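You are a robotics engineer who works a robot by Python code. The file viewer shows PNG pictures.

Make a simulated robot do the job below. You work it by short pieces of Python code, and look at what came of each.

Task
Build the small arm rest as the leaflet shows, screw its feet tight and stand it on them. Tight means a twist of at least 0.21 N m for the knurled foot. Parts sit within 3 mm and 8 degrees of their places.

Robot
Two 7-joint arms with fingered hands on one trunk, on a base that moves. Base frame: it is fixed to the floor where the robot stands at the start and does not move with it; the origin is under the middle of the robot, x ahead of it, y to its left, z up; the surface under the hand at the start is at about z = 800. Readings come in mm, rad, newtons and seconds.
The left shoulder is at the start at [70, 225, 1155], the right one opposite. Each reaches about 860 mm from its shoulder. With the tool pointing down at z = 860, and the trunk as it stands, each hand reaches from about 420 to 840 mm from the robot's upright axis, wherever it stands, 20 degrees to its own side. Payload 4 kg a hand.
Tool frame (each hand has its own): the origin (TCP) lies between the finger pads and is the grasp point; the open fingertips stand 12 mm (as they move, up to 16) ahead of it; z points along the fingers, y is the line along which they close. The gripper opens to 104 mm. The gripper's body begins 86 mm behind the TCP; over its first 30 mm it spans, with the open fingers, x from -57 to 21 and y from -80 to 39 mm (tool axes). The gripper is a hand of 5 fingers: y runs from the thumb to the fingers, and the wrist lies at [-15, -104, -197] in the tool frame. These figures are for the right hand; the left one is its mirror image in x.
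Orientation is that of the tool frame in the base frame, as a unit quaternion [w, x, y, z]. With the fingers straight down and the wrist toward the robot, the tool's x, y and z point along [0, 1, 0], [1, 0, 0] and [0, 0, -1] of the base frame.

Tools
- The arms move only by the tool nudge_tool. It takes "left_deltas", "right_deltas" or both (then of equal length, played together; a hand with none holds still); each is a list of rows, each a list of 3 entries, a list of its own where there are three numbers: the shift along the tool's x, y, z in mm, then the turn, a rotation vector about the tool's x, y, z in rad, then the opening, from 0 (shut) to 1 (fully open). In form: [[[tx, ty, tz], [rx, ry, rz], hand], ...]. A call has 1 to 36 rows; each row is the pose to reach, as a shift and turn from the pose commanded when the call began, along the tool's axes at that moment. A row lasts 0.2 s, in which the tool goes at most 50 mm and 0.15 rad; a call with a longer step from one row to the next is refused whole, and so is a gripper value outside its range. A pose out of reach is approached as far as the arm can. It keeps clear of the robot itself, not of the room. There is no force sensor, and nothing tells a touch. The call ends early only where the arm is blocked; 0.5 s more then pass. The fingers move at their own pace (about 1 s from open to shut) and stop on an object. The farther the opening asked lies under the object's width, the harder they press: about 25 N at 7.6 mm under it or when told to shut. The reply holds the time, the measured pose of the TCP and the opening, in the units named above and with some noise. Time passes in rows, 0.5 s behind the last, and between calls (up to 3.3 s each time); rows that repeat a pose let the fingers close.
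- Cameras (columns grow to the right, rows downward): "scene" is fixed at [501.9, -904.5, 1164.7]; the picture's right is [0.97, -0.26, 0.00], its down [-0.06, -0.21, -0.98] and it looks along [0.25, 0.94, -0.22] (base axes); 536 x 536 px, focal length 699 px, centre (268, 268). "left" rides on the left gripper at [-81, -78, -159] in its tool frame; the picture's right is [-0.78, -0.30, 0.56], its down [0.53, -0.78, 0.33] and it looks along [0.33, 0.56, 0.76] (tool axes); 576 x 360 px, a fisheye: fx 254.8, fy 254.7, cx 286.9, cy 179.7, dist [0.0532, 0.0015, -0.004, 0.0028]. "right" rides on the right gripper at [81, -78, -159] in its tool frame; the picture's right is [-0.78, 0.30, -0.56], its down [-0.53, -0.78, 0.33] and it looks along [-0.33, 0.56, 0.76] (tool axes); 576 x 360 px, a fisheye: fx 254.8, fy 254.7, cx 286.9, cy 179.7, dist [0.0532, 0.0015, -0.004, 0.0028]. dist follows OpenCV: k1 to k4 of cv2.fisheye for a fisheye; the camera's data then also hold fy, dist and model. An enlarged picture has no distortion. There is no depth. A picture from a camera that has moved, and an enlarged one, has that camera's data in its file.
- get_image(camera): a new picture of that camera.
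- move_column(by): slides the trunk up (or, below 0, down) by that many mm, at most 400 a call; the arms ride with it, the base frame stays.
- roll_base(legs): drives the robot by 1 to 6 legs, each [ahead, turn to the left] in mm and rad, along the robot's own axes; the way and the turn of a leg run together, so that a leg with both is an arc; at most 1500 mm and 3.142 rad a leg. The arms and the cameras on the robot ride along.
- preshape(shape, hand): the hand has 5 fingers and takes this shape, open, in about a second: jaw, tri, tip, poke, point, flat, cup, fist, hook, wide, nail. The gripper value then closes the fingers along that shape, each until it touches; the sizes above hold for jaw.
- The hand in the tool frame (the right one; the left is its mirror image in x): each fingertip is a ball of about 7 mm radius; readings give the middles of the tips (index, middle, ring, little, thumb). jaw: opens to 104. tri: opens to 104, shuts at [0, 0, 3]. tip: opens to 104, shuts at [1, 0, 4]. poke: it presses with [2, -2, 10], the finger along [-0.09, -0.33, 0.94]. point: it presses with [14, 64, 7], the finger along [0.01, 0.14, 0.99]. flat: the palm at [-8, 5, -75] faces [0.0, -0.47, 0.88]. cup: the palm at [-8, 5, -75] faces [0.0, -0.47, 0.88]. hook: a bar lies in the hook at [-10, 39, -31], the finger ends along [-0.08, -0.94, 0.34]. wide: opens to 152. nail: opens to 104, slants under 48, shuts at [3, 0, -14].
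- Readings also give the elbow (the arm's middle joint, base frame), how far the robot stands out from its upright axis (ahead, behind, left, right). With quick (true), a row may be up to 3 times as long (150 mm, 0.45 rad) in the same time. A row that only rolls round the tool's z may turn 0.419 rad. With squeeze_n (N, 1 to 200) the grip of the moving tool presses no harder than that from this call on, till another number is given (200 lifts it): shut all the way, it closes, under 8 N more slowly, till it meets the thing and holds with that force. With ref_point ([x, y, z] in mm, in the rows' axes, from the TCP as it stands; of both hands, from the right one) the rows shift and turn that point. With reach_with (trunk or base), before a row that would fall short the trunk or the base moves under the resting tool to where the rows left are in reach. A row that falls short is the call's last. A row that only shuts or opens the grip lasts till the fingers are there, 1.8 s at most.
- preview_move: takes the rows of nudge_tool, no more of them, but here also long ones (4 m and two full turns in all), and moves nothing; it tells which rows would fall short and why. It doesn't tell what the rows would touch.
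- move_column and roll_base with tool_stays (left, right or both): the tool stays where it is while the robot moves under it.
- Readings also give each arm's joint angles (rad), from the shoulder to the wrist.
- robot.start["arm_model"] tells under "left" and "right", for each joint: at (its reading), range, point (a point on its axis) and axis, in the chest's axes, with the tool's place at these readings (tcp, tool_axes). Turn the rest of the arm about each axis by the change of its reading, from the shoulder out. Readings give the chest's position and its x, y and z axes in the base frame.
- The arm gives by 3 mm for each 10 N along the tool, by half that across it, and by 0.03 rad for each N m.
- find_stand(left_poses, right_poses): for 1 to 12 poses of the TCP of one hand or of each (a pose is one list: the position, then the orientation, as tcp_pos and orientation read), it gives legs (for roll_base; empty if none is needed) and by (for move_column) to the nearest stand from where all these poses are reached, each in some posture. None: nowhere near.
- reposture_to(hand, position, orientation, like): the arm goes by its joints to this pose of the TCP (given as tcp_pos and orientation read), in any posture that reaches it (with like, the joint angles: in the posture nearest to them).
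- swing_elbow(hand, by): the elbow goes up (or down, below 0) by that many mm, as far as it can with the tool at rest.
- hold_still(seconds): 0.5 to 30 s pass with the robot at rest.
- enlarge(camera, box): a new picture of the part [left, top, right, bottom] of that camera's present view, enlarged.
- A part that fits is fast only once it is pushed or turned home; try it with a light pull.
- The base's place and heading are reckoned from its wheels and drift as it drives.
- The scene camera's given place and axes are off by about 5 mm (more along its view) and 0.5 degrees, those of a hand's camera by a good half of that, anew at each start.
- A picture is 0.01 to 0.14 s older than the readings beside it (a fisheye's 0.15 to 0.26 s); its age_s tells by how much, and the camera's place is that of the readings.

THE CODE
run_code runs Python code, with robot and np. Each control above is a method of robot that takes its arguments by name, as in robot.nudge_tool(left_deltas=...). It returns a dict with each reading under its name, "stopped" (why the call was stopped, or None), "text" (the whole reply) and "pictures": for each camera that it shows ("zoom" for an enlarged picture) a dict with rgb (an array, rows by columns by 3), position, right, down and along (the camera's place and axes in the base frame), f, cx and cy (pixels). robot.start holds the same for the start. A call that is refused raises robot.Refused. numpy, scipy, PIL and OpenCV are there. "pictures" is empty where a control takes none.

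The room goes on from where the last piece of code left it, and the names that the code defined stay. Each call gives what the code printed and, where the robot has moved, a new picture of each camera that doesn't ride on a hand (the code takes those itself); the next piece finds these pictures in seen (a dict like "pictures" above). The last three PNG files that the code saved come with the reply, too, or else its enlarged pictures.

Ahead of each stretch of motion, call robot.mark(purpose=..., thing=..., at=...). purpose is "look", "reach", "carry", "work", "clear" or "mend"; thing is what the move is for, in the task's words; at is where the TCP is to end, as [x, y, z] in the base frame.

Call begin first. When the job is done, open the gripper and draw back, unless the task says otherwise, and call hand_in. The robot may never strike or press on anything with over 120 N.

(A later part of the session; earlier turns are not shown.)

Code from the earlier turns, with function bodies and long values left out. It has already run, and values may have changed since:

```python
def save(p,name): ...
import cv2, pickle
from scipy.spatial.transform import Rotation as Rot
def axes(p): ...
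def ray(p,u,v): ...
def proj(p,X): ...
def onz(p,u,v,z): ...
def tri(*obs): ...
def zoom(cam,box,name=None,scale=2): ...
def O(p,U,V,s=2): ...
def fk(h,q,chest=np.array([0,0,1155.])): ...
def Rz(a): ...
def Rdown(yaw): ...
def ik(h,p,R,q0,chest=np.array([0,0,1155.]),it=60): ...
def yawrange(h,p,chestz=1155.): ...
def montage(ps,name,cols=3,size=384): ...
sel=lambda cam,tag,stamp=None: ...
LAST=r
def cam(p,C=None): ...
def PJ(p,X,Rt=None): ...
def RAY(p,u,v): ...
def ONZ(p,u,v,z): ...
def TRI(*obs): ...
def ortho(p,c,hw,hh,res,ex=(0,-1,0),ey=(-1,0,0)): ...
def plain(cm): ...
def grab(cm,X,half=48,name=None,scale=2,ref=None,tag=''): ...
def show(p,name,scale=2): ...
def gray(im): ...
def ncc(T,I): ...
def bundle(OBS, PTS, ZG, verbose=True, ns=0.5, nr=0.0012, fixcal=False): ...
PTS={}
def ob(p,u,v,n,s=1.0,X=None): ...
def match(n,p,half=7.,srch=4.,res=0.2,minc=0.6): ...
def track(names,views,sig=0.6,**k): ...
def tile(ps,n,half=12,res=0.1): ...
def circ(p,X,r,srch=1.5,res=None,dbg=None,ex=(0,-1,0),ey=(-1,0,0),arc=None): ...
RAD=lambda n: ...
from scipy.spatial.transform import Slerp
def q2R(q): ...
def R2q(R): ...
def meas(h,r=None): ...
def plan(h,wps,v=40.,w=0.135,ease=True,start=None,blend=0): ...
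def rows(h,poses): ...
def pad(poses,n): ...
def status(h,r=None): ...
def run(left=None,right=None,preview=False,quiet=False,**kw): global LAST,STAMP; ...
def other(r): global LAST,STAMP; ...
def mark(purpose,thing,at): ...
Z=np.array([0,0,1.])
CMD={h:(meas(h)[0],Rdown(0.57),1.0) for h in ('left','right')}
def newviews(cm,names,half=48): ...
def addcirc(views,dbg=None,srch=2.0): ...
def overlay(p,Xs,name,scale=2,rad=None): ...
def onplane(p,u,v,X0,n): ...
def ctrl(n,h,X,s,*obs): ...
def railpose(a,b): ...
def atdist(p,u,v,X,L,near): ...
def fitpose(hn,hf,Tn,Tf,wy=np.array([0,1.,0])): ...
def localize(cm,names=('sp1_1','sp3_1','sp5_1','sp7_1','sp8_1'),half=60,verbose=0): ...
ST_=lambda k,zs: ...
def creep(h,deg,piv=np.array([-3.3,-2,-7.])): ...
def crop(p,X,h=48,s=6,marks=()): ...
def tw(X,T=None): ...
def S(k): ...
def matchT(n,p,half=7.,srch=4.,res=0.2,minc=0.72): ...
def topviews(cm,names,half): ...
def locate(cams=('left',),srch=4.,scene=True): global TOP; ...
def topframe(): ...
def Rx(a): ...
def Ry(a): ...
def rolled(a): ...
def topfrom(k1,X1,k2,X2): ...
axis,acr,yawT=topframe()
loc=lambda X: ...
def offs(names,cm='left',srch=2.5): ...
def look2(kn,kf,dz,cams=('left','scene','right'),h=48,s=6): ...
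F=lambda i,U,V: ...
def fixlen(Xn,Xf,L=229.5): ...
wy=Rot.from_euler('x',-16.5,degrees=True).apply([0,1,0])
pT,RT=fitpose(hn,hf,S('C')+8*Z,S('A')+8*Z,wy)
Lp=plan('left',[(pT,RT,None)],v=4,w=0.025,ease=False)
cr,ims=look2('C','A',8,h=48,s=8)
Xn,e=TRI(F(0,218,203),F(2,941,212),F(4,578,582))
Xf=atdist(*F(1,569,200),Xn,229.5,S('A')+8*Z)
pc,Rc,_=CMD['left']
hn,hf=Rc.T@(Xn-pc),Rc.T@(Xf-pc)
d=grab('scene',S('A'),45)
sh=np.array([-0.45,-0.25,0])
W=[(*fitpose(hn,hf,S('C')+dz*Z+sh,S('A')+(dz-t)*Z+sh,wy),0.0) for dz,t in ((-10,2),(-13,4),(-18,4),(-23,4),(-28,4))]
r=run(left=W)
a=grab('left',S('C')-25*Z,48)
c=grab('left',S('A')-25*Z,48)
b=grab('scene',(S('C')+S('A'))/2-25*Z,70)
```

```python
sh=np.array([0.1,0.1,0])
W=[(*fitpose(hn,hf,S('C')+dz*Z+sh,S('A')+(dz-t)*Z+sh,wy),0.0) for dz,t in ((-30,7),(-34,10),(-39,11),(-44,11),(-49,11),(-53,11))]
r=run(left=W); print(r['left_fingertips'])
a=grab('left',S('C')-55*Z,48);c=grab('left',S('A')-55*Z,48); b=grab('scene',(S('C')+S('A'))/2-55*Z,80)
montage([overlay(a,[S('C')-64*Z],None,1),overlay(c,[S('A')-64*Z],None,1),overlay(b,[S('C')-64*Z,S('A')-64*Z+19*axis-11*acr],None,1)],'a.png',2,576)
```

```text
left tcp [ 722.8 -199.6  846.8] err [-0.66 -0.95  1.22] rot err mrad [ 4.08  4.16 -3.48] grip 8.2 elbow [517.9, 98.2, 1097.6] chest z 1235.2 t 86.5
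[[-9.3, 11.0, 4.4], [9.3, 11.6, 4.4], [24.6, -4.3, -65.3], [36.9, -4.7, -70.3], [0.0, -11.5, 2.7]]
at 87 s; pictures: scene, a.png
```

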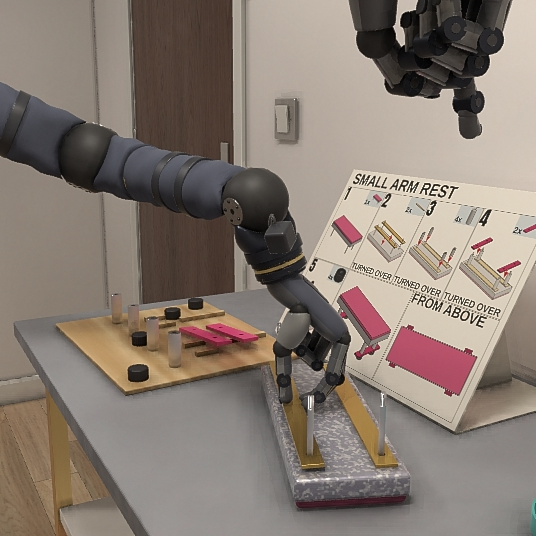

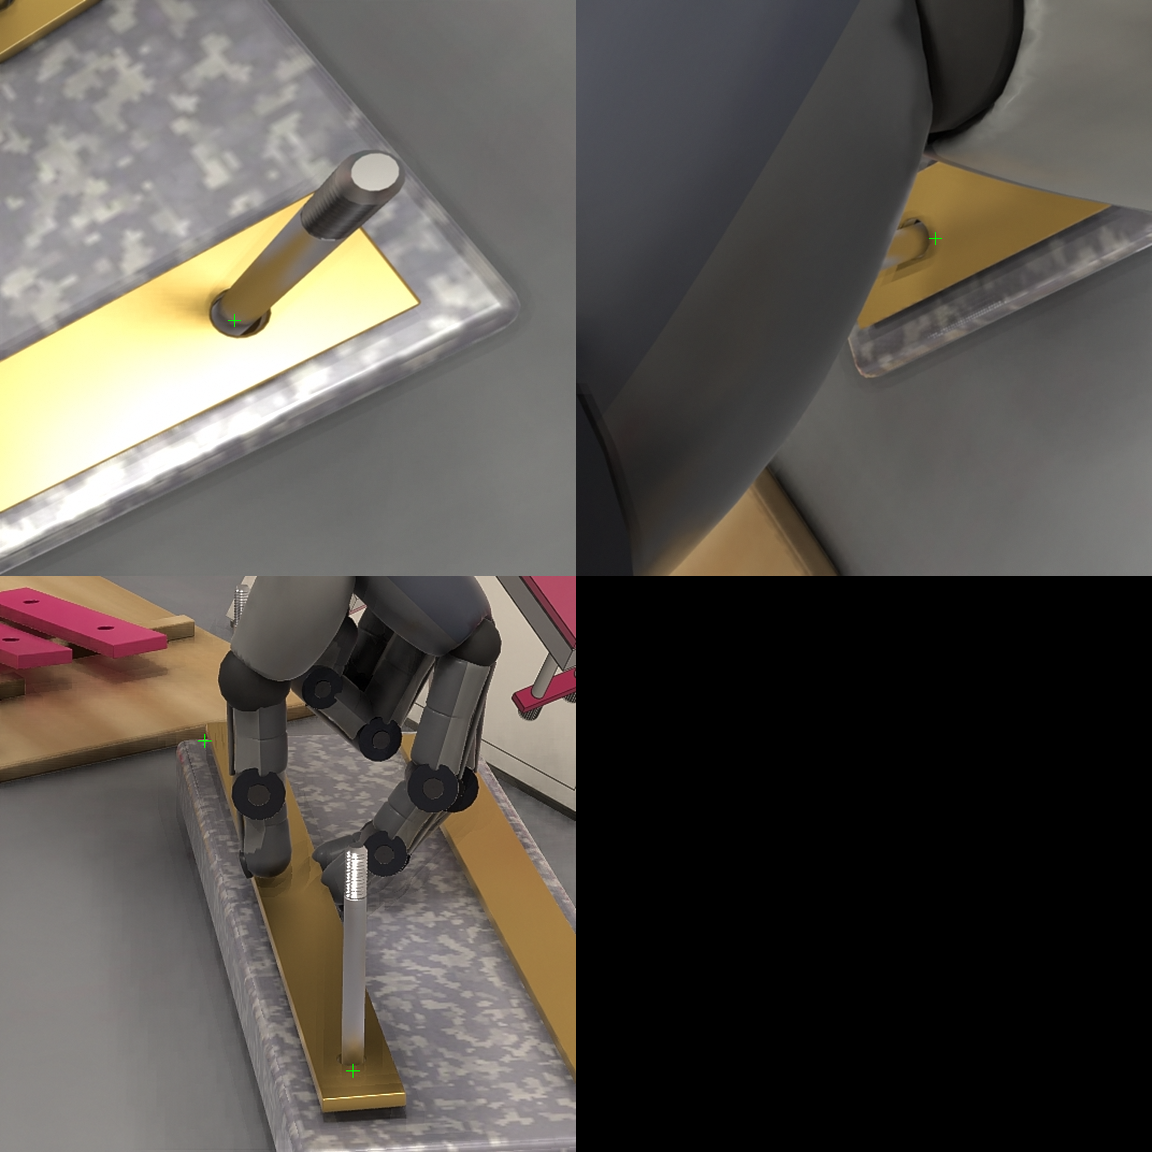

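```python
p_,R_,_=CMD['left']
mark('clear','second brass rail',p_+70*Z)
Lp=[(p_,R_,18/104),(p_+2*Z,R_,28/104),(p_+6*Z,R_,30/104)]
Lp+=plan('left',[(p_+75*Z,Slerp([0,1],Rot.from_matrix([R_,Rdown(-40)]))(0.3).as_matrix(),34/104,30)],start=Lp[-1])
r=run(left=Lp)
YS=-40; RS=Rdown(YS); OFF=np.array([0.9,0.9,0])
def sleeve_grasp(n): return PTS[n]+OFF+[0,0,-9]
gs=sleeve_grasp('s1')
mark('reach','first sleeve',gs)
p_=CMD['left'][0]
Lp=plan('left',[((p_+gs)/2*[1,1,0]+[0,0,935],RS,None),(gs+[3,-8,55],None,None),(gs+28*Z,None,None,20)],blend=1)
r=run(left=Lp); print(r['left_fingertips'])
o=offs(['s1','s2','p1_R']); print(o,o-(meas('left')[0]-CMD['left'][0]))
grab('scene',(745,-210,850),100,'a.png'); grab('left',gs,90,'b.png');
```

```text
left tcp [ 724.6 -199.   922.1] err [ 1.14 -0.35  1.52] rot err mrad [ 2.48 -0.54 -3.64] grip 32.9 elbow [523.6, 125.6, 1129.6] chest z 1234.7 t 89.0
left tcp [613.7  36.4 878.1] err [0.83 1.57 0.91] rot err mrad [-2.66  0.97 -1.71] grip 32.9 elbow [356.0, 354.5, 1146.1] chest z 1235.1 t 91.2
[[-8.1, 22.3, 4.0], [7.8, 24.1, 4.0], [25.4, -7.3, -55.1], [35.6, -9.6, -61.6], [0.0, -25.1, 2.9]]
s1 [-2.13  0.91]; s2 [-1.79 -0.37]; p1_R [-1.51 -1.95]; 
[-1.79 -0.37  0.  ] [-2.62 -1.94 -0.91]
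at 91 s; pictures: scene, a.png, b.png
```

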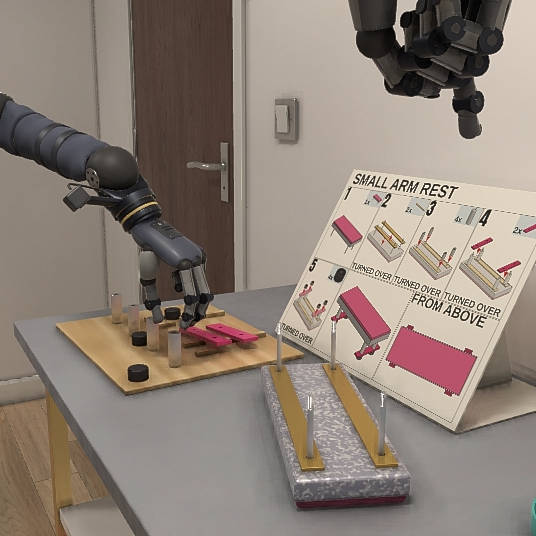

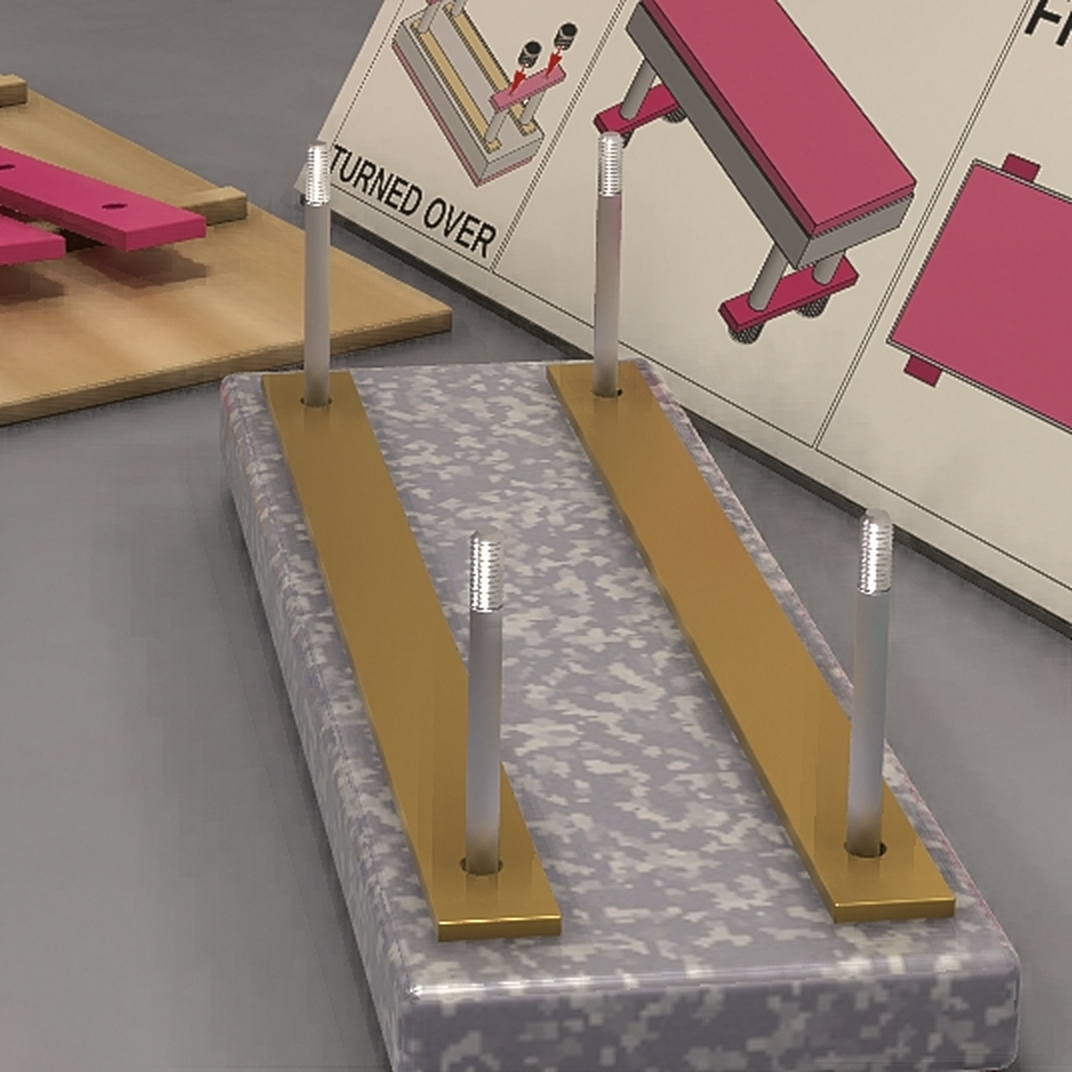

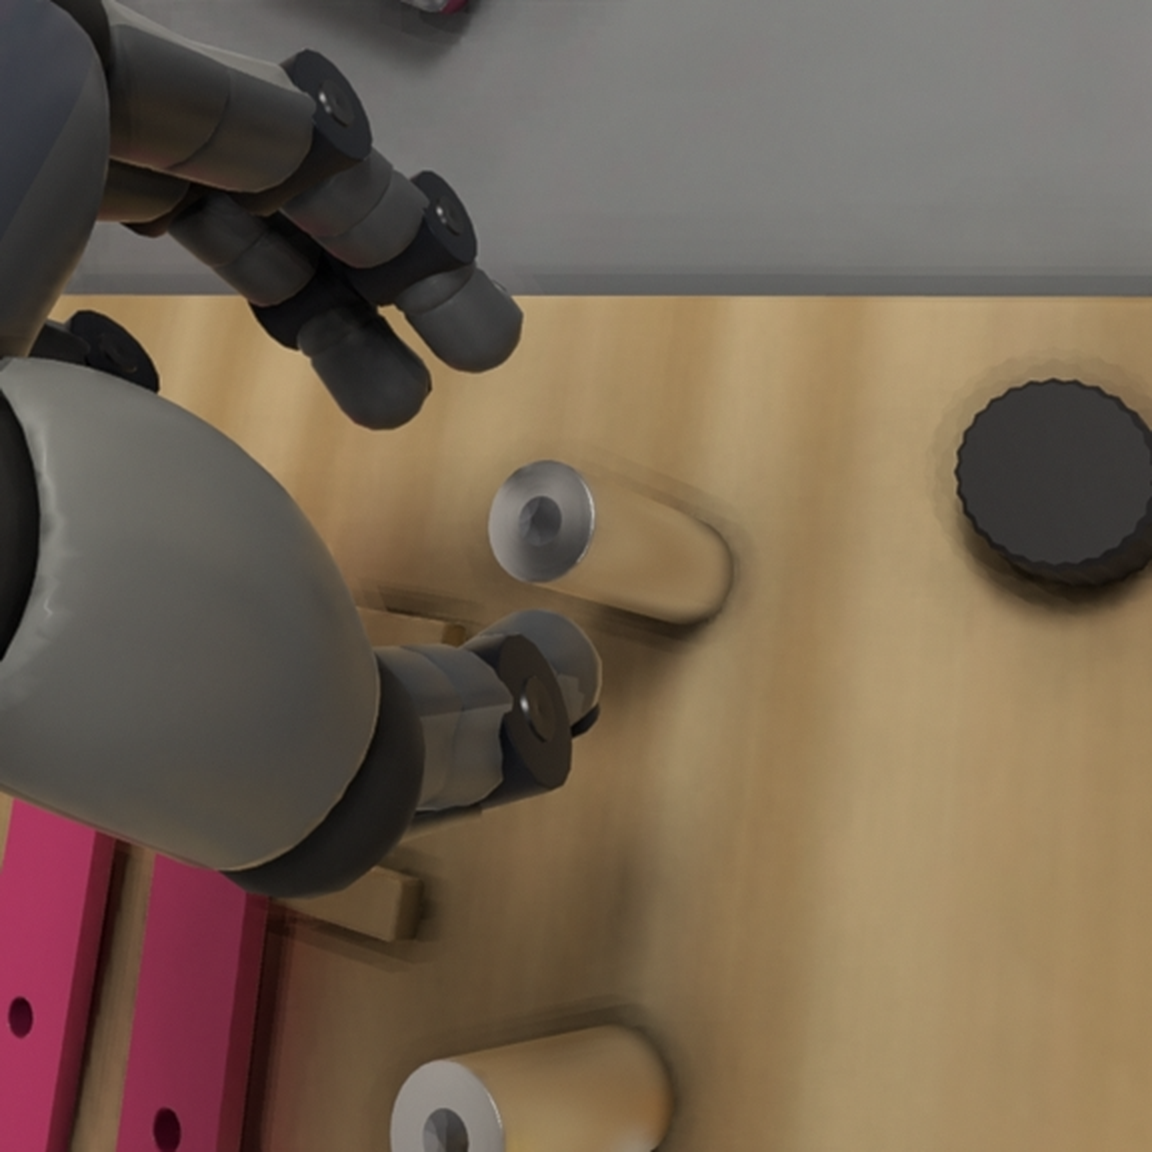

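```python
def pick_sleeve(n,R,off=(0,0,0)):
    g=PTS[n]+np.array(off)-R[:,1]*1.0+[0,0,-9]
    Lp=plan('left',[(g,R,None)],v=12)+[(g,R,0.0)]
    run(left=Lp,squeeze_n=8); print(LAST['left_fingertips']); return g
def carry_sleeve(g,kk,R,dz=8):
    hb=PTS['s1'][2]-50-(g[2]+0.8)   # sleeve bottom below the TCP
    T=S(kk)-R[:,1]*1.0+[0,0,dz-hb]
    mark('carry','sleeve',T-[0,0,dz+64])
    d=(T-g)*[1,1,0]; u=d/np.linalg.norm(d)
    Lp=plan('left',[(g+[0,0,58],None,None,24),(g+u*50+[0,0,T[2]+18-g[2]],None,None,36),(T-u*25+[0,0,20],R,None,40),(T,None,None,16)],blend=1.0)
    run(left=Lp+[Lp[-1]]); return T
gs=pick_sleeve('s1',RS)
T=carry_sleeve(gs,'D',RS)
locate(('left','right'))
X=S('D')+30*Z
a=grab('left',X,48);b=grab('scene',X,45);d=grab('right',X,48)
montage([overlay(p,[S('D'),S('D')+8*Z,S('D')+58*Z],None,576/p['rgb'].shape[0]) for p in (a,b,d)],'a.png',2,576)
```

```text
left tcp [612.3  35.2 850.4] err [1.09 0.62 1.21] rot err mrad [-2.66  0.97 -1.71] grip 11.3 elbow [357.4, 348.6, 1135.8] chest z 1235.0 t 93.6
[[-9.2, 10.4, 4.4], [8.2, 13.7, 4.1], [25.4, -7.3, -55.1], [35.6, -9.6, -61.6], [0.2, -15.3, 2.6]]
left tcp [ 766.6 -325.3  950.4] err [-0.9   0.73  0.13] rot err mrad [-2.66  0.97 -1.71] grip 10.6 elbow [533.4, 22.9, 1164.8] chest z 1235.7 t 97.4
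top [28.23  1.34 40.46] n {'scene': 22, 'left': 14, 'right': 49} rms 0.18 cam [ 0.52 -0.14  0.13 -0.08 -0.99  0.04 -0.02 -0.16  0.18 -0.04 -0.13  0.82]
at 97 s; pictures: scene, a.png
```

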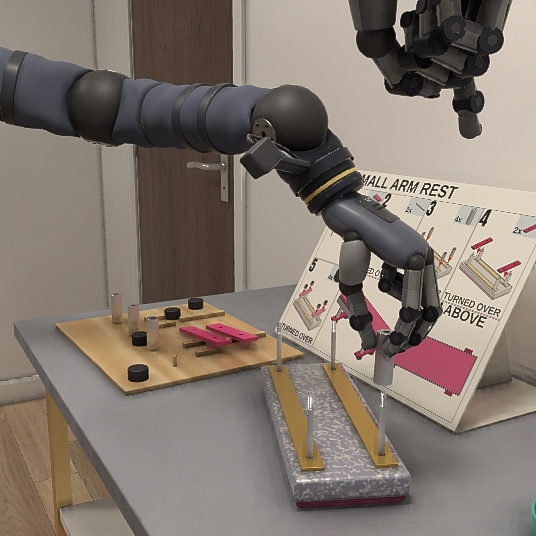

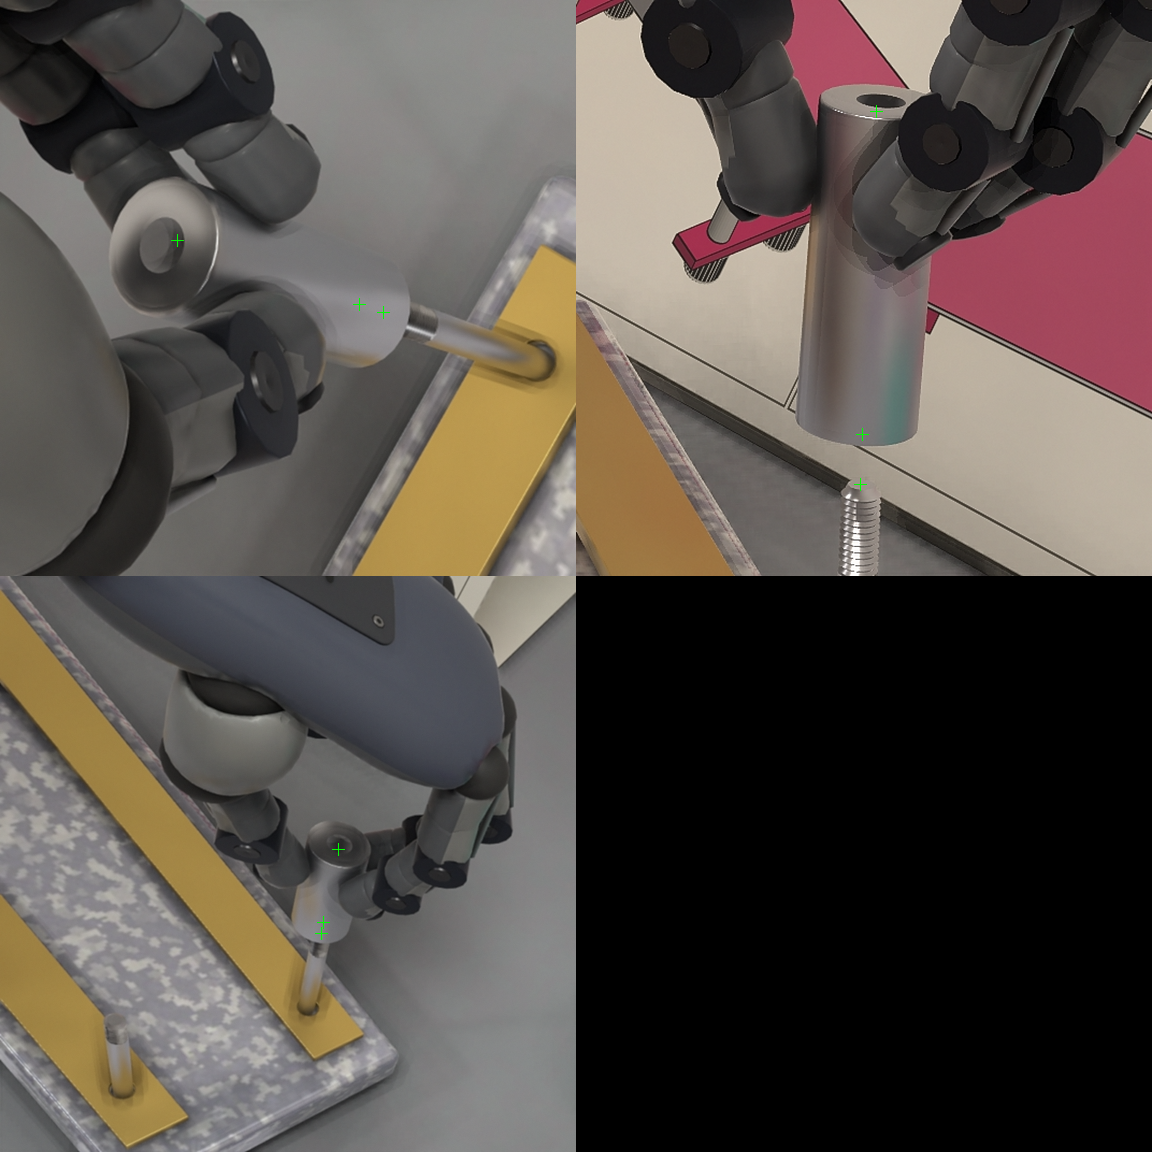

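```python
lib7=r'''
from scipy.optimize import minimize
def cylpts(p,B,ax,r,L,bore=None,n=40):
    R,t=cam(p); ax=ax/np.linalg.norm(ax)
    v=t-(B+ax*L/2); e1=v-ax*(v@ax); dd=np.linalg.norm(e1); e1/=dd; e2=np.cross(ax,e1)
    al=np.arccos(min(r/dd,1)); out=[]
    cir=lambda c,rr,th:c+rr*(np.cos(th)[:,None]*e1+np.sin(th)[:,None]*e2)
    out.append(cir(B,r,np.linspace(-al,al,n)))
    s=np.linspace(1,L-1,n)[:,None]
    for sg in(-1,1): out.append(cir(B,r,np.array([sg*al]))+s*ax)
    out.append(cir(B+ax*L,r,np.linspace(0,2*np.pi,n)))
    if bore: out.append(cir(B+ax*L,bore,np.linspace(0,2*np.pi,n//2)))
    return [PJ(p,o,(R,t)) for o in out]
def fitcyl(ps,B0,r,L,bore=None,tilt0=(0,0),wts=(2,1,1,1,1),name=None):
    def grads(p,sg):
        sc=p['f']/np.linalg.norm(B0-p['position']); g=cv2.GaussianBlur(p['rgb'].astype(np.float32),(0,0),max(0.8,sg*sc))
        m=max(0.8,sg*sc); return cv2.Sobel(g,cv2.CV_32F,1,0)*m/8,cv2.Sobel(g,cv2.CV_32F,0,1)*m/8
    def model(x): return B0+x[:3],np.array([x[3]/L,x[4]/L,1.])
    def cost(x,G):
        B,ax=model(x); c=0
        for p,(gx,gy) in zip(ps,G):
            for w,uv in zip(wts,cylpts(p,B,ax,r,L,bore)):
                t=np.gradient(uv,axis=0); nn=np.c_[t[:,1],-t[:,0]]; nn/=np.linalg.norm(nn,axis=1)[:,None]
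                mx,my=(uv[:,0]-.5).astype(np.float32)[None],(uv[:,1]-.5).astype(np.float32)[None]
                d=cv2.remap(gx,mx,my,cv2.INTER_LINEAR)[0]*nn[:,:1]+cv2.remap(gy,mx,my,cv2.INTER_LINEAR)[0]*nn[:,1:]
                m=np.linalg.norm(d,axis=1); c-=w*np.mean(m/(m+5))
        return c
    x=np.array([0,0,0,tilt0[0],tilt0[1]],float)
    for sg,st in ((0.8,1.2),(0.4,0.6),(0.18,0.3)):
        G=[grads(p,sg) for p in ps]
        x=minimize(cost,x,args=(G,),method='Nelder-Mead',options=dict(initial_simplex=np.vstack([x,x+np.eye(5)*st]),xatol=0.02,fatol=1e-4,maxfev=700)).x
    B,ax=model(x); ax/=np.linalg.norm(ax)
    if name:
        ims=[]
        for p in ps:
            k=576/p['rgb'].shape[0]; im=cv2.resize(p['rgb'],(576,576),interpolation=cv2.INTER_CUBIC)
            for uv in cylpts(p,B,ax,r,L,bore,16):
                for u,v in uv*k: cv2.circle(im,(int(u*8),int(v*8)),9,(0,255,0),-1,cv2.LINE_AA,3)
            ims.append(im)
        montage(ims,name,2,576)
    return B,ax
'''
exec(lib7)
B,ax=fitcyl([a,b,d],S('D')+9*Z,9,50,3.6,name='a.png'); print(B-S('D'),ax*50)
k=536/576; print(TRI((a,162,246),(b,305*k,102*k),(d,339,269))[0]-S('D'))
```

```text
[-0.73  0.55  9.35] [ 1.84  0.59 49.96]
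[ 1.12  1.23 58.9 ]
at 97 s; pictures: a.png
```

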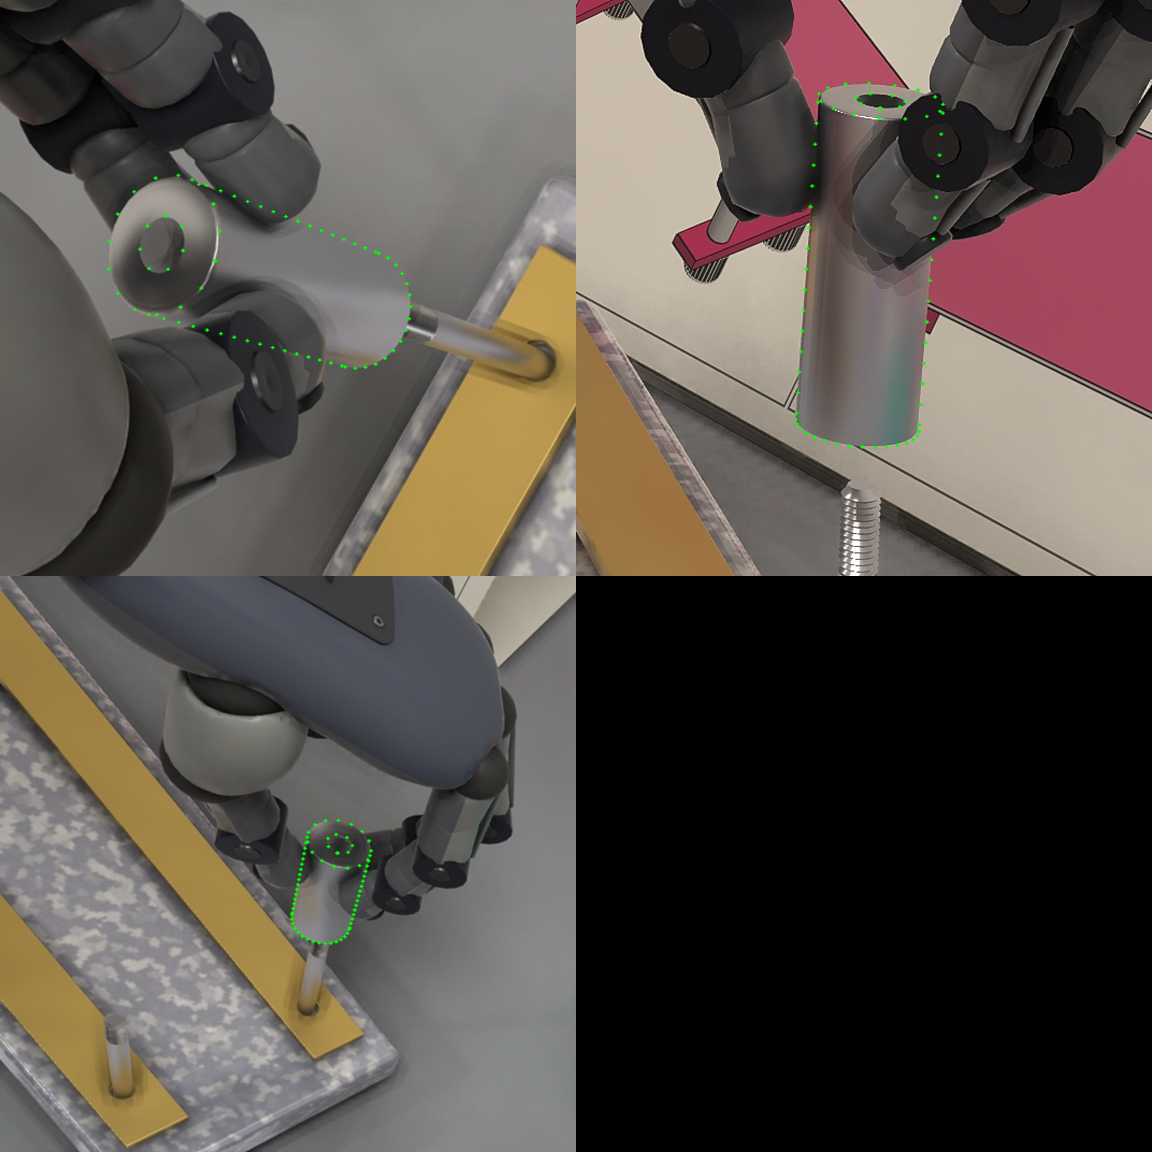

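```python
def aligned(h,B,ax,Tgt):
    pc,Rc,_=CMD[h]; rv=np.cross(ax,Z); Rr=Rot.from_rotvec(rv/np.linalg.norm(rv)*np.arcsin(np.linalg.norm(rv))).as_matrix()
    return Tgt+Rr@(pc-B),Rr@Rc
pA,RA=aligned('left',B,ax,S('D'))
r=run(left=[(pA+dz*Z,RA,0.0) for dz in (6,4,2,-1,-6,-12)])
b=grab('scene',S('D')+10*Z,45,'a.png',1)
```

```text
left tcp [ 766.2 -327.   930.1] err [-0.54  0.05  1.21] rot err mrad [ 1.7   3.29 -3.47] grip 10.6 elbow [535.2, 17.5, 1152.0] chest z 1235.7 t 99.1
at 99 s; pictures: scene, a.png
```

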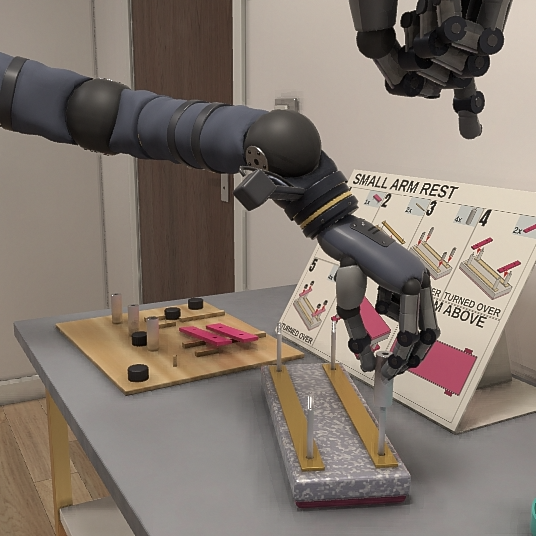

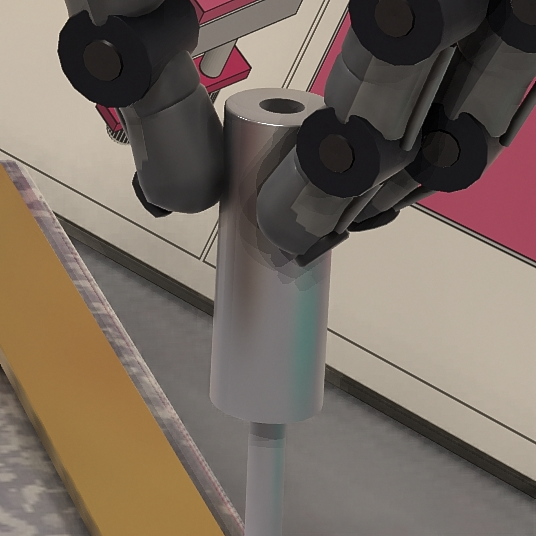

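```python
def seat_sleeve(pA,RA):
    Lp=plan('left',[(pA-62.5*Z,None,None)],v=11)
    run(left=Lp,squeeze_n=4)
    mark('clear','sleeve',pA-15*Z)
    return [(pA-62.5*Z,RA,32/104)]
def goto_sleeve(n,R,pre):
    g=PTS[n]-R[:,1]*1.0+[0,0,-9]; p_=pre[-1][0]; up=p_.copy(); up[2]=925
    u=(g-up)*[1,1,0]; u/=np.linalg.norm(u)
    run(left=pre+plan('left',[(up-8*Z,None,None,24)],start=pre[-1],ease=False),quiet=True)
    mark('reach','sleeve',g)
    Lp=plan('left',[(up+u*40+10*Z,None,None,40),(g-u*30+70*Z,R,34/104,45),(g+25*Z,None,None,28),(g,None,None,12)],blend=0.8)+[(g,R,0.0)]
    run(left=Lp,squeeze_n=8); print(LAST['left_fingertips']); return g
def measure_sleeve(kk):
    locate(('left','right'))
    X=S(kk)+30*Z
    ps=[grab('left',X,48),grab('scene',X,45)]+([grab('right',X,48)] if kk in 'CD' else [])
    B,ax=fitcyl(ps,S(kk)+9*Z,9,50,3.6,name='a.png'); print('bottom',B-S(kk),'tilt',ax*50); return B,ax
pre=seat_sleeve(pA,RA)
g=goto_sleeve('s2',RS,pre)
T=carry_sleeve(g,'B',RS)
B,ax=measure_sleeve('B')
```

```text
left tcp [ 767.1 -326.3  879.5] err [0.36 0.75 1.11] rot err mrad [ 2.54  1.47 -3.46] grip 10.8 elbow [526.9, 6.2, 1128.3] chest z 1234.5 t 100.7
left tcp [588.6 111.  850.2] err [0.71 0.03 1.01] rot err mrad [ 0.84 -1.81  2.76] grip 7.9 elbow [312.0, 378.3, 1182.3] chest z 1234.3 t 107.8
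[[-9.5, 8.8, 4.2], [9.1, 13.2, 4.1], [25.6, -7.3, -56.2], [36.3, -8.6, -62.6], [-0.1, -14.5, 2.7]]
left tcp [798.  -98.3 950.5] err [-0.59  0.7   0.23] rot err mrad [1.81 0.84 2.76] grip 8.8 elbow [513.8, 202.5, 1179.6] chest z 1234.0 t 111.0
top [28.23  1.34 40.38] n {'scene': 22, 'left': 41, 'right': 71} rms 0.2 cam [ 0.57 -0.25 -0.43 -0.21 -0.72  2.22  0.01 -0.17  0.13 -0.18 -0.23  0.83]
bottom [-1.24  0.32  7.89] tilt [ 1.28  2.19 49.94]
at 111 s; pictures: scene, a.png
```

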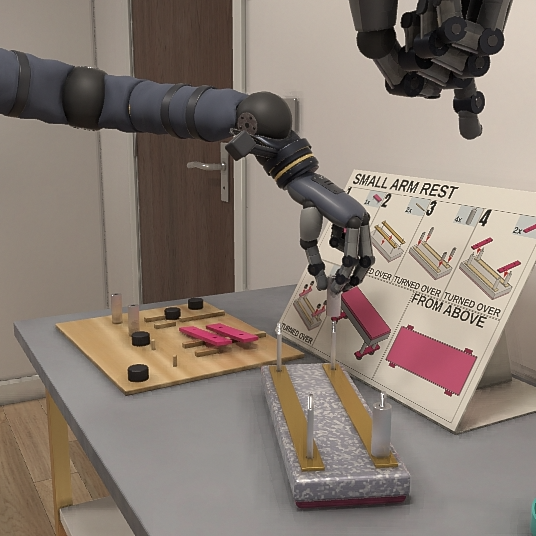

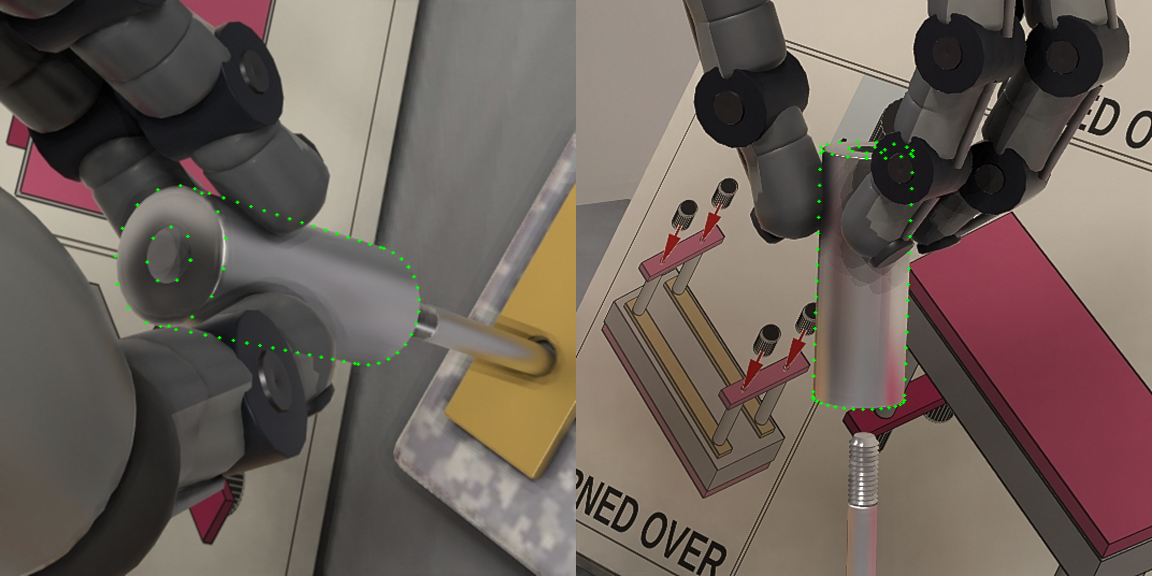

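```python
def thread_sleeve(kk,B,ax):
    pA,RA=aligned('left',B,ax,S(kk))
    run(left=[(pA+dz*Z,RA,0.0) for dz in (6,4,2,-1,-6,-12)])
    grab('scene',S(kk)+10*Z,45,'a.png',1); return pA,RA
pA,RA=thread_sleeve('B',B,ax)
```

```text
left tcp [ 798.  -101.   930.2] err [-0.76  0.16 -0.14] rot err mrad [-5.27 -0.61  0.87] grip 8.2 elbow [514.4, 197.0, 1170.6] chest z 1234.0 t 112.5
at 113 s; pictures: scene, a.png
```

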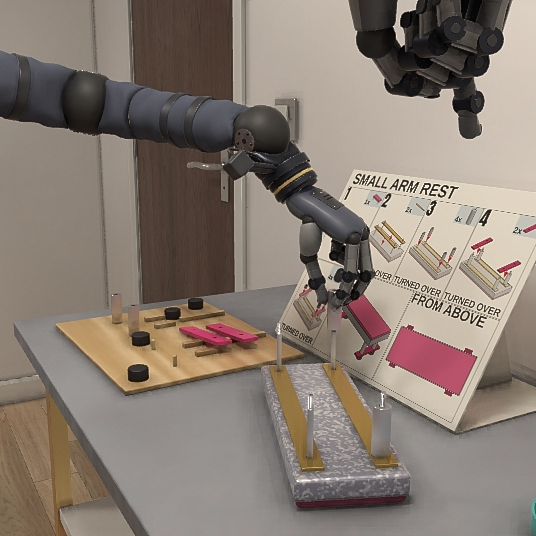

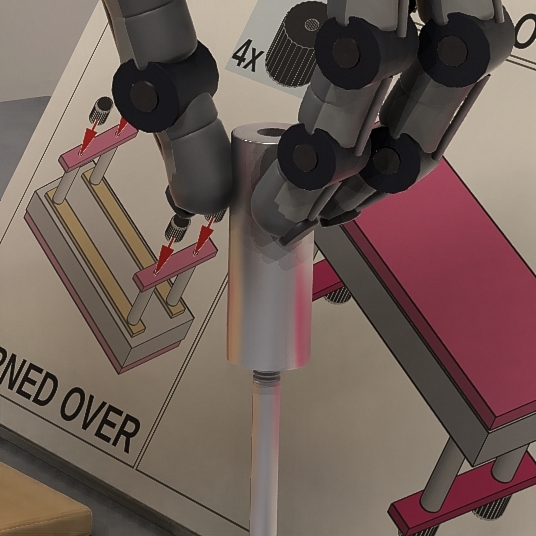

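```python
def goto_sleeve(n,R,pre):
    g=PTS[n]-R[:,1]*1.0+[0,0,-9]; p_=pre[-1][0]; up=p_.copy(); up[2]=925
    u=(g-up)*[1,1,0]; u/=np.linalg.norm(u)
    run(left=pre+plan('left',[(up-8*Z,None,None,24)],start=pre[-1],ease=False),quiet=True,squeeze_n=8)
    mark('reach','sleeve',g)
    Lp=plan('left',[(up+u*40+10*Z,None,None,40),(g-u*30+70*Z,R,34/104,45),(g+25*Z,None,None,28),(g,None,None,12)],blend=0.8)+[(g,R,0.0)]
    run(left=Lp,squeeze_n=8); print(LAST['left_fingertips']); return g
pre=seat_sleeve(pA,RA)
g=goto_sleeve('s3',RS,pre)
T=carry_sleeve(g,'C',RS)
B,ax=measure_sleeve('C')
```

```text
left tcp [ 798.  -101.   881.7] err [-0.76  0.16  1.86] rot err mrad [-5.27 -0.61  0.87] grip 9.2 elbow [511.5, 188.9, 1150.3] chest z 1234.7 t 114.1
left tcp [564.9 187.3 850.2] err [ 0.27 -0.14  1.01] rot err mrad [ 1.81  0.85 -0.86] grip 10.0 elbow [259.3, 395.8, 1207.7] chest z 1236.9 t 120.2
[[-9.1, 7.0, 5.1], [9.1, 12.8, 4.4], [24.3, -6.4, -55.3], [36.3, -8.1, -60.5], [-0.5, -16.0, 2.8]]
left tcp [ 697.9 -318.1  952.7] err [-0.41 -1.3   2.43] rot err mrad [ 4.47 -0.12 -0.86] grip 7.9 elbow [541.1, 55.9, 1163.8] chest z 1233.3 t 124.4
top [28.22  1.34 40.36] n {'scene': 15, 'left': 21, 'right': 19} rms 0.3 cam [ 0.68  0.09  0.23 -0.16 -1.22  1.75  0.01  0.03  0.04  0.06 -0.07  0.44]
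bottom [-1.5   1.05  9.19] tilt [ 2.65  1.25 49.91]
at 124 s; pictures: scene, a.png
```

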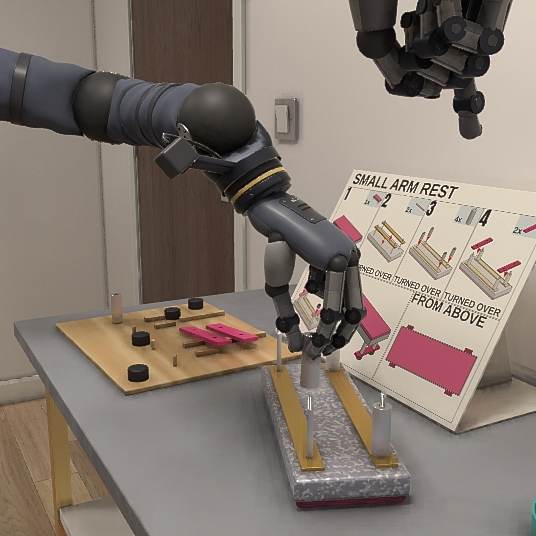

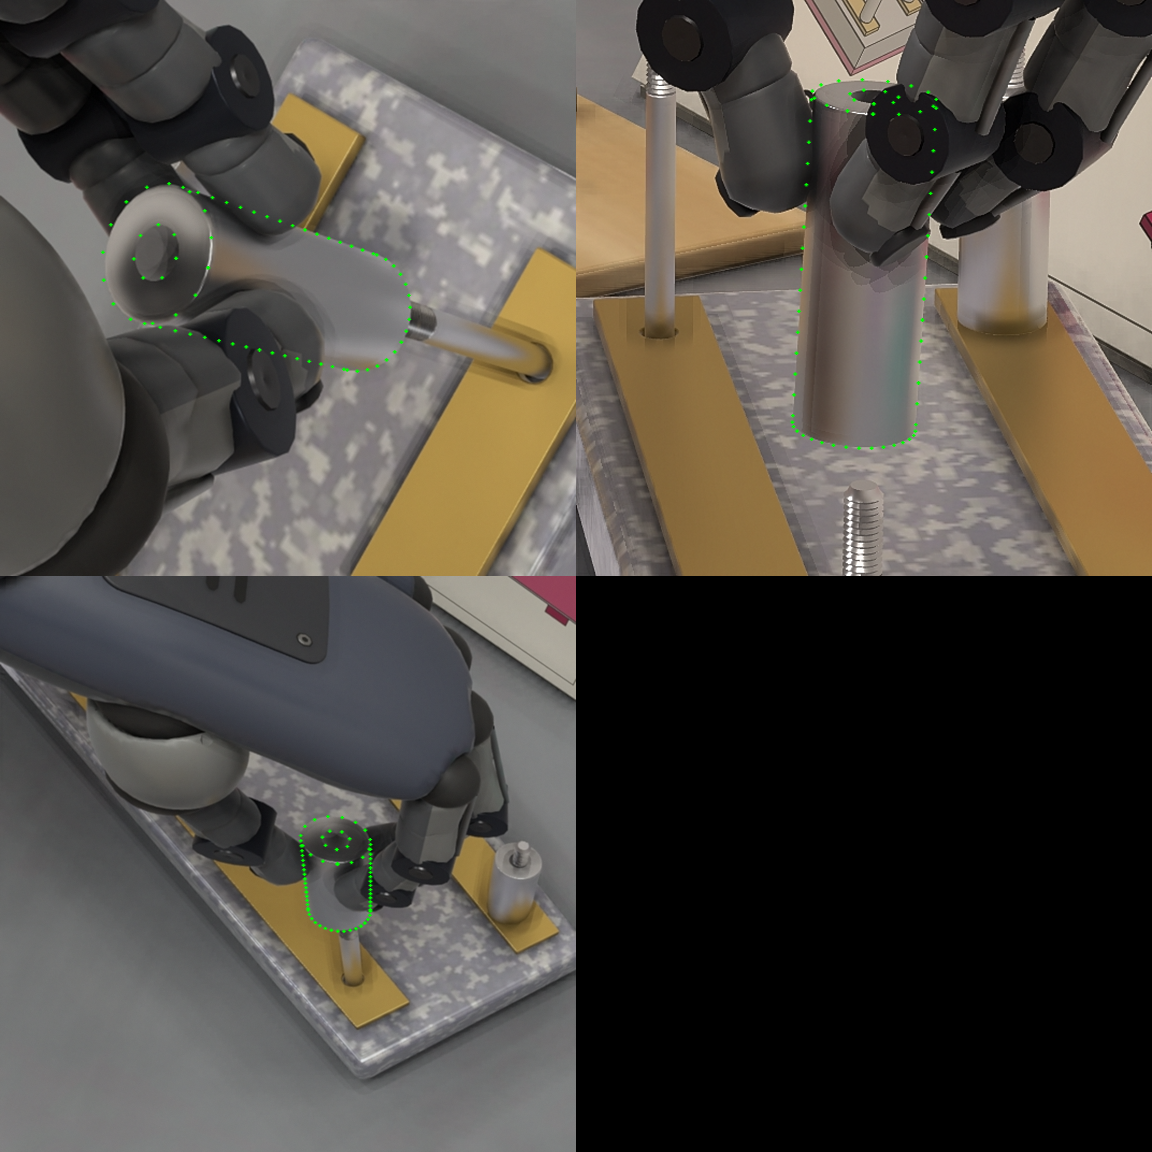

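```python
pA,RA=thread_sleeve('C',B,ax)
```

```text
left tcp [ 698.6 -318.3  930.7] err [0.95 0.57 1.66] rot err mrad [-3.12  1.45 -3.58] grip 7.9 elbow [534.1, 52.8, 1149.9] chest z 1233.3 t 125.9
at 126 s; pictures: scene, a.png
```

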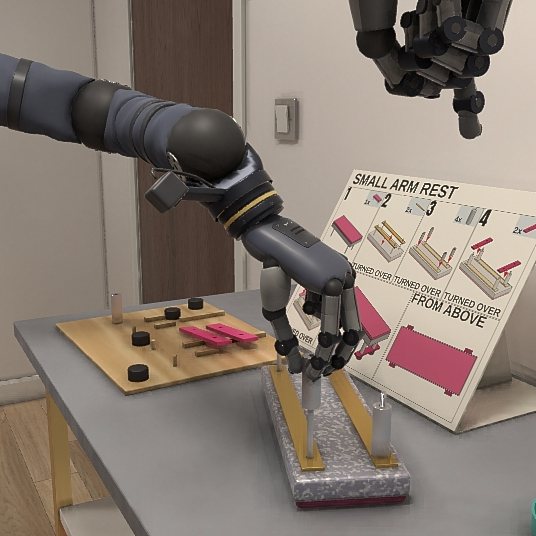

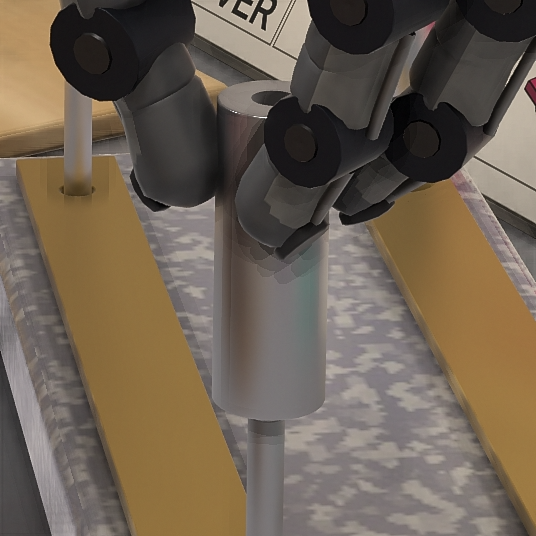

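```python
pre=seat_sleeve(pA,RA)
g=goto_sleeve('s4',RS,pre)
T=carry_sleeve(g,'A',RS)
B,ax=measure_sleeve('A')
```

```text
left tcp [ 698.5 -319.4  880.4] err [ 0.85 -0.53  1.86] rot err mrad [-3.24  1.39  0.88] grip 8.4 elbow [528.1, 49.4, 1124.0] chest z 1235.3 t 127.5
left tcp [541.9 263.1 851.5] err [ 0.48 -0.74  2.31] rot err mrad [ 5.32 -1.94  3.61] grip 9.2 elbow [223.6, 396.7, 1228.7] chest z 1235.5 t 134.5
[[-8.4, 7.3, 4.9], [8.9, 11.7, 3.6], [24.9, -7.5, -55.8], [36.0, -7.7, -61.7], [-0.7, -14.7, 3.3]]
left tcp [728.4 -88.9 951.9] err [-1.12  0.56  1.63] rot err mrad [-1.69  3.62 -1.71] grip 7.0 elbow [492.8, 245.5, 1188.6] chest z 1232.0 t 138.3
top [28.23  1.35 40.59] n {'scene': 20, 'left': 36, 'right': 72} rms 0.22 cam [ 0.33 -0.53  0.73 -0.41 -1.3  -0.67 -0.03 -0.3   0.25 -0.16 -0.25  0.94]
bottom [-1.05  0.68  8.77] tilt [ 0.09  1.05 49.99]
at 138 s; pictures: scene, a.png
```

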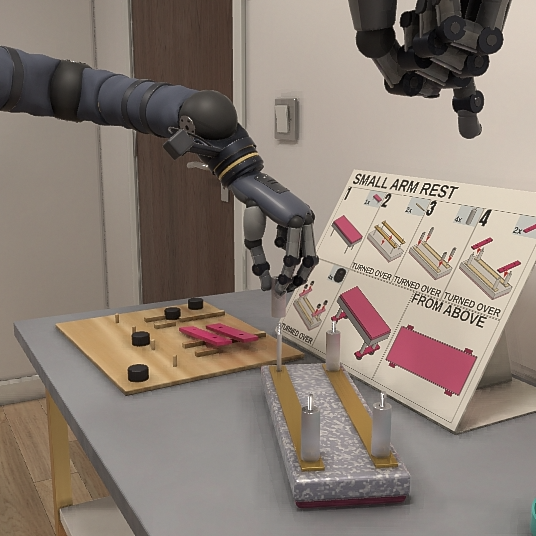

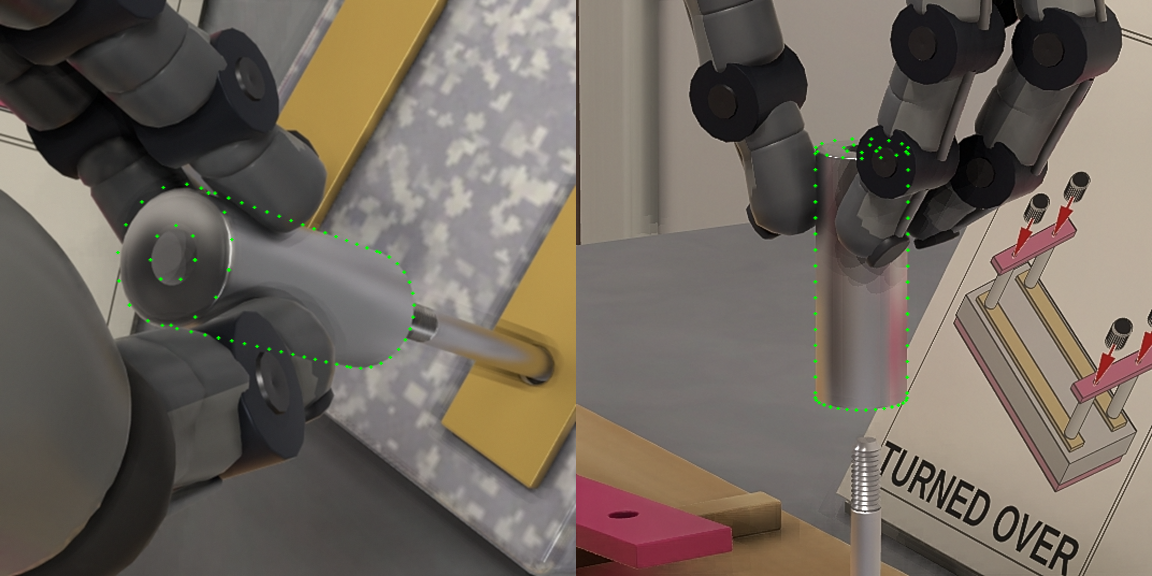

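```python
pA,RA=thread_sleeve('A',B,ax)
def plateframe(n):
    L_,R_=PTS[n+'_L'],PTS[n+'_R']; u=(L_-R_)/np.linalg.norm(L_-R_); w=np.cross(u,Z); w/=np.linalg.norm(w); return (L_+R_)/2,np.c_[u,w,np.cross(u,w)]
m1,F1=plateframe('p1'); m2,F2=plateframe('p2'); print(m1,F1,m2,F2,sep='\n'); print(F1.T@(m2-m1),np.linalg.norm(PTS['p1_L']-PTS['p1_R']),np.linalg.norm(S('A')-S('B')))
t=sel('left','p1_L',0)
for nm,uv in {'ledge p1 near':(400,208),'b':(376,228),'ledge mid':(330,113),'d':(305,135),'far':(196,36),'f':(179,53)}.items():
    X=ONZ(t,*uv,816.4); print(nm,F1.T@(X-m1),F2.T@(X-m2))
for uv in [(110,255),(160,290),(408,15)]: print('p2',F2.T@(onplane(t,*uv,m2,F2[:,2])-m2))
```

```text
left tcp [728.9 -91.4 931.3] err [-1.6  -0.4   1.82] rot err mrad [-3.34 -3.19 -1.74] grip 7.0 elbow [494.8, 241.7, 1178.6] chest z 1232.0 t 139.9
[669.52 129.58 821.57]
[[-0.32  0.95  0.03]
 [ 0.94  0.32 -0.09]
 [-0.09 -0.   -1.  ]]
[712.72 135.99 821.08]
[[-0.29  0.96  0.03]
 [ 0.95  0.29 -0.1 ]
 [-0.1  -0.   -0.99]]
[-7.52 43.01  1.2 ] 69.90681776090148 69.73416110182865
ledge p1 near [-14.8  -14.6    6.59] [ -8.86 -57.37   5.61]
b [ -4.84 -13.33   5.65] [  1.12 -56.38   4.59]
ledge mid [-30.97  28.67   8.11] [-23.79 -13.65   7.15]
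d [-19.75  30.01   7.06] [-12.55 -12.64   5.99]
far [-31.34  93.21   8.15] [-22.34  50.87   7.  ]
f [-22.38  93.82   7.3 ] [-13.37  51.23   6.08]
p2 [64.56 12.07 -0.  ]
p2 [ 63.12 -13.53  -0.  ]
p2 [-64.04 -14.29   0.  ]
at 140 s; pictures: scene, a.png
```

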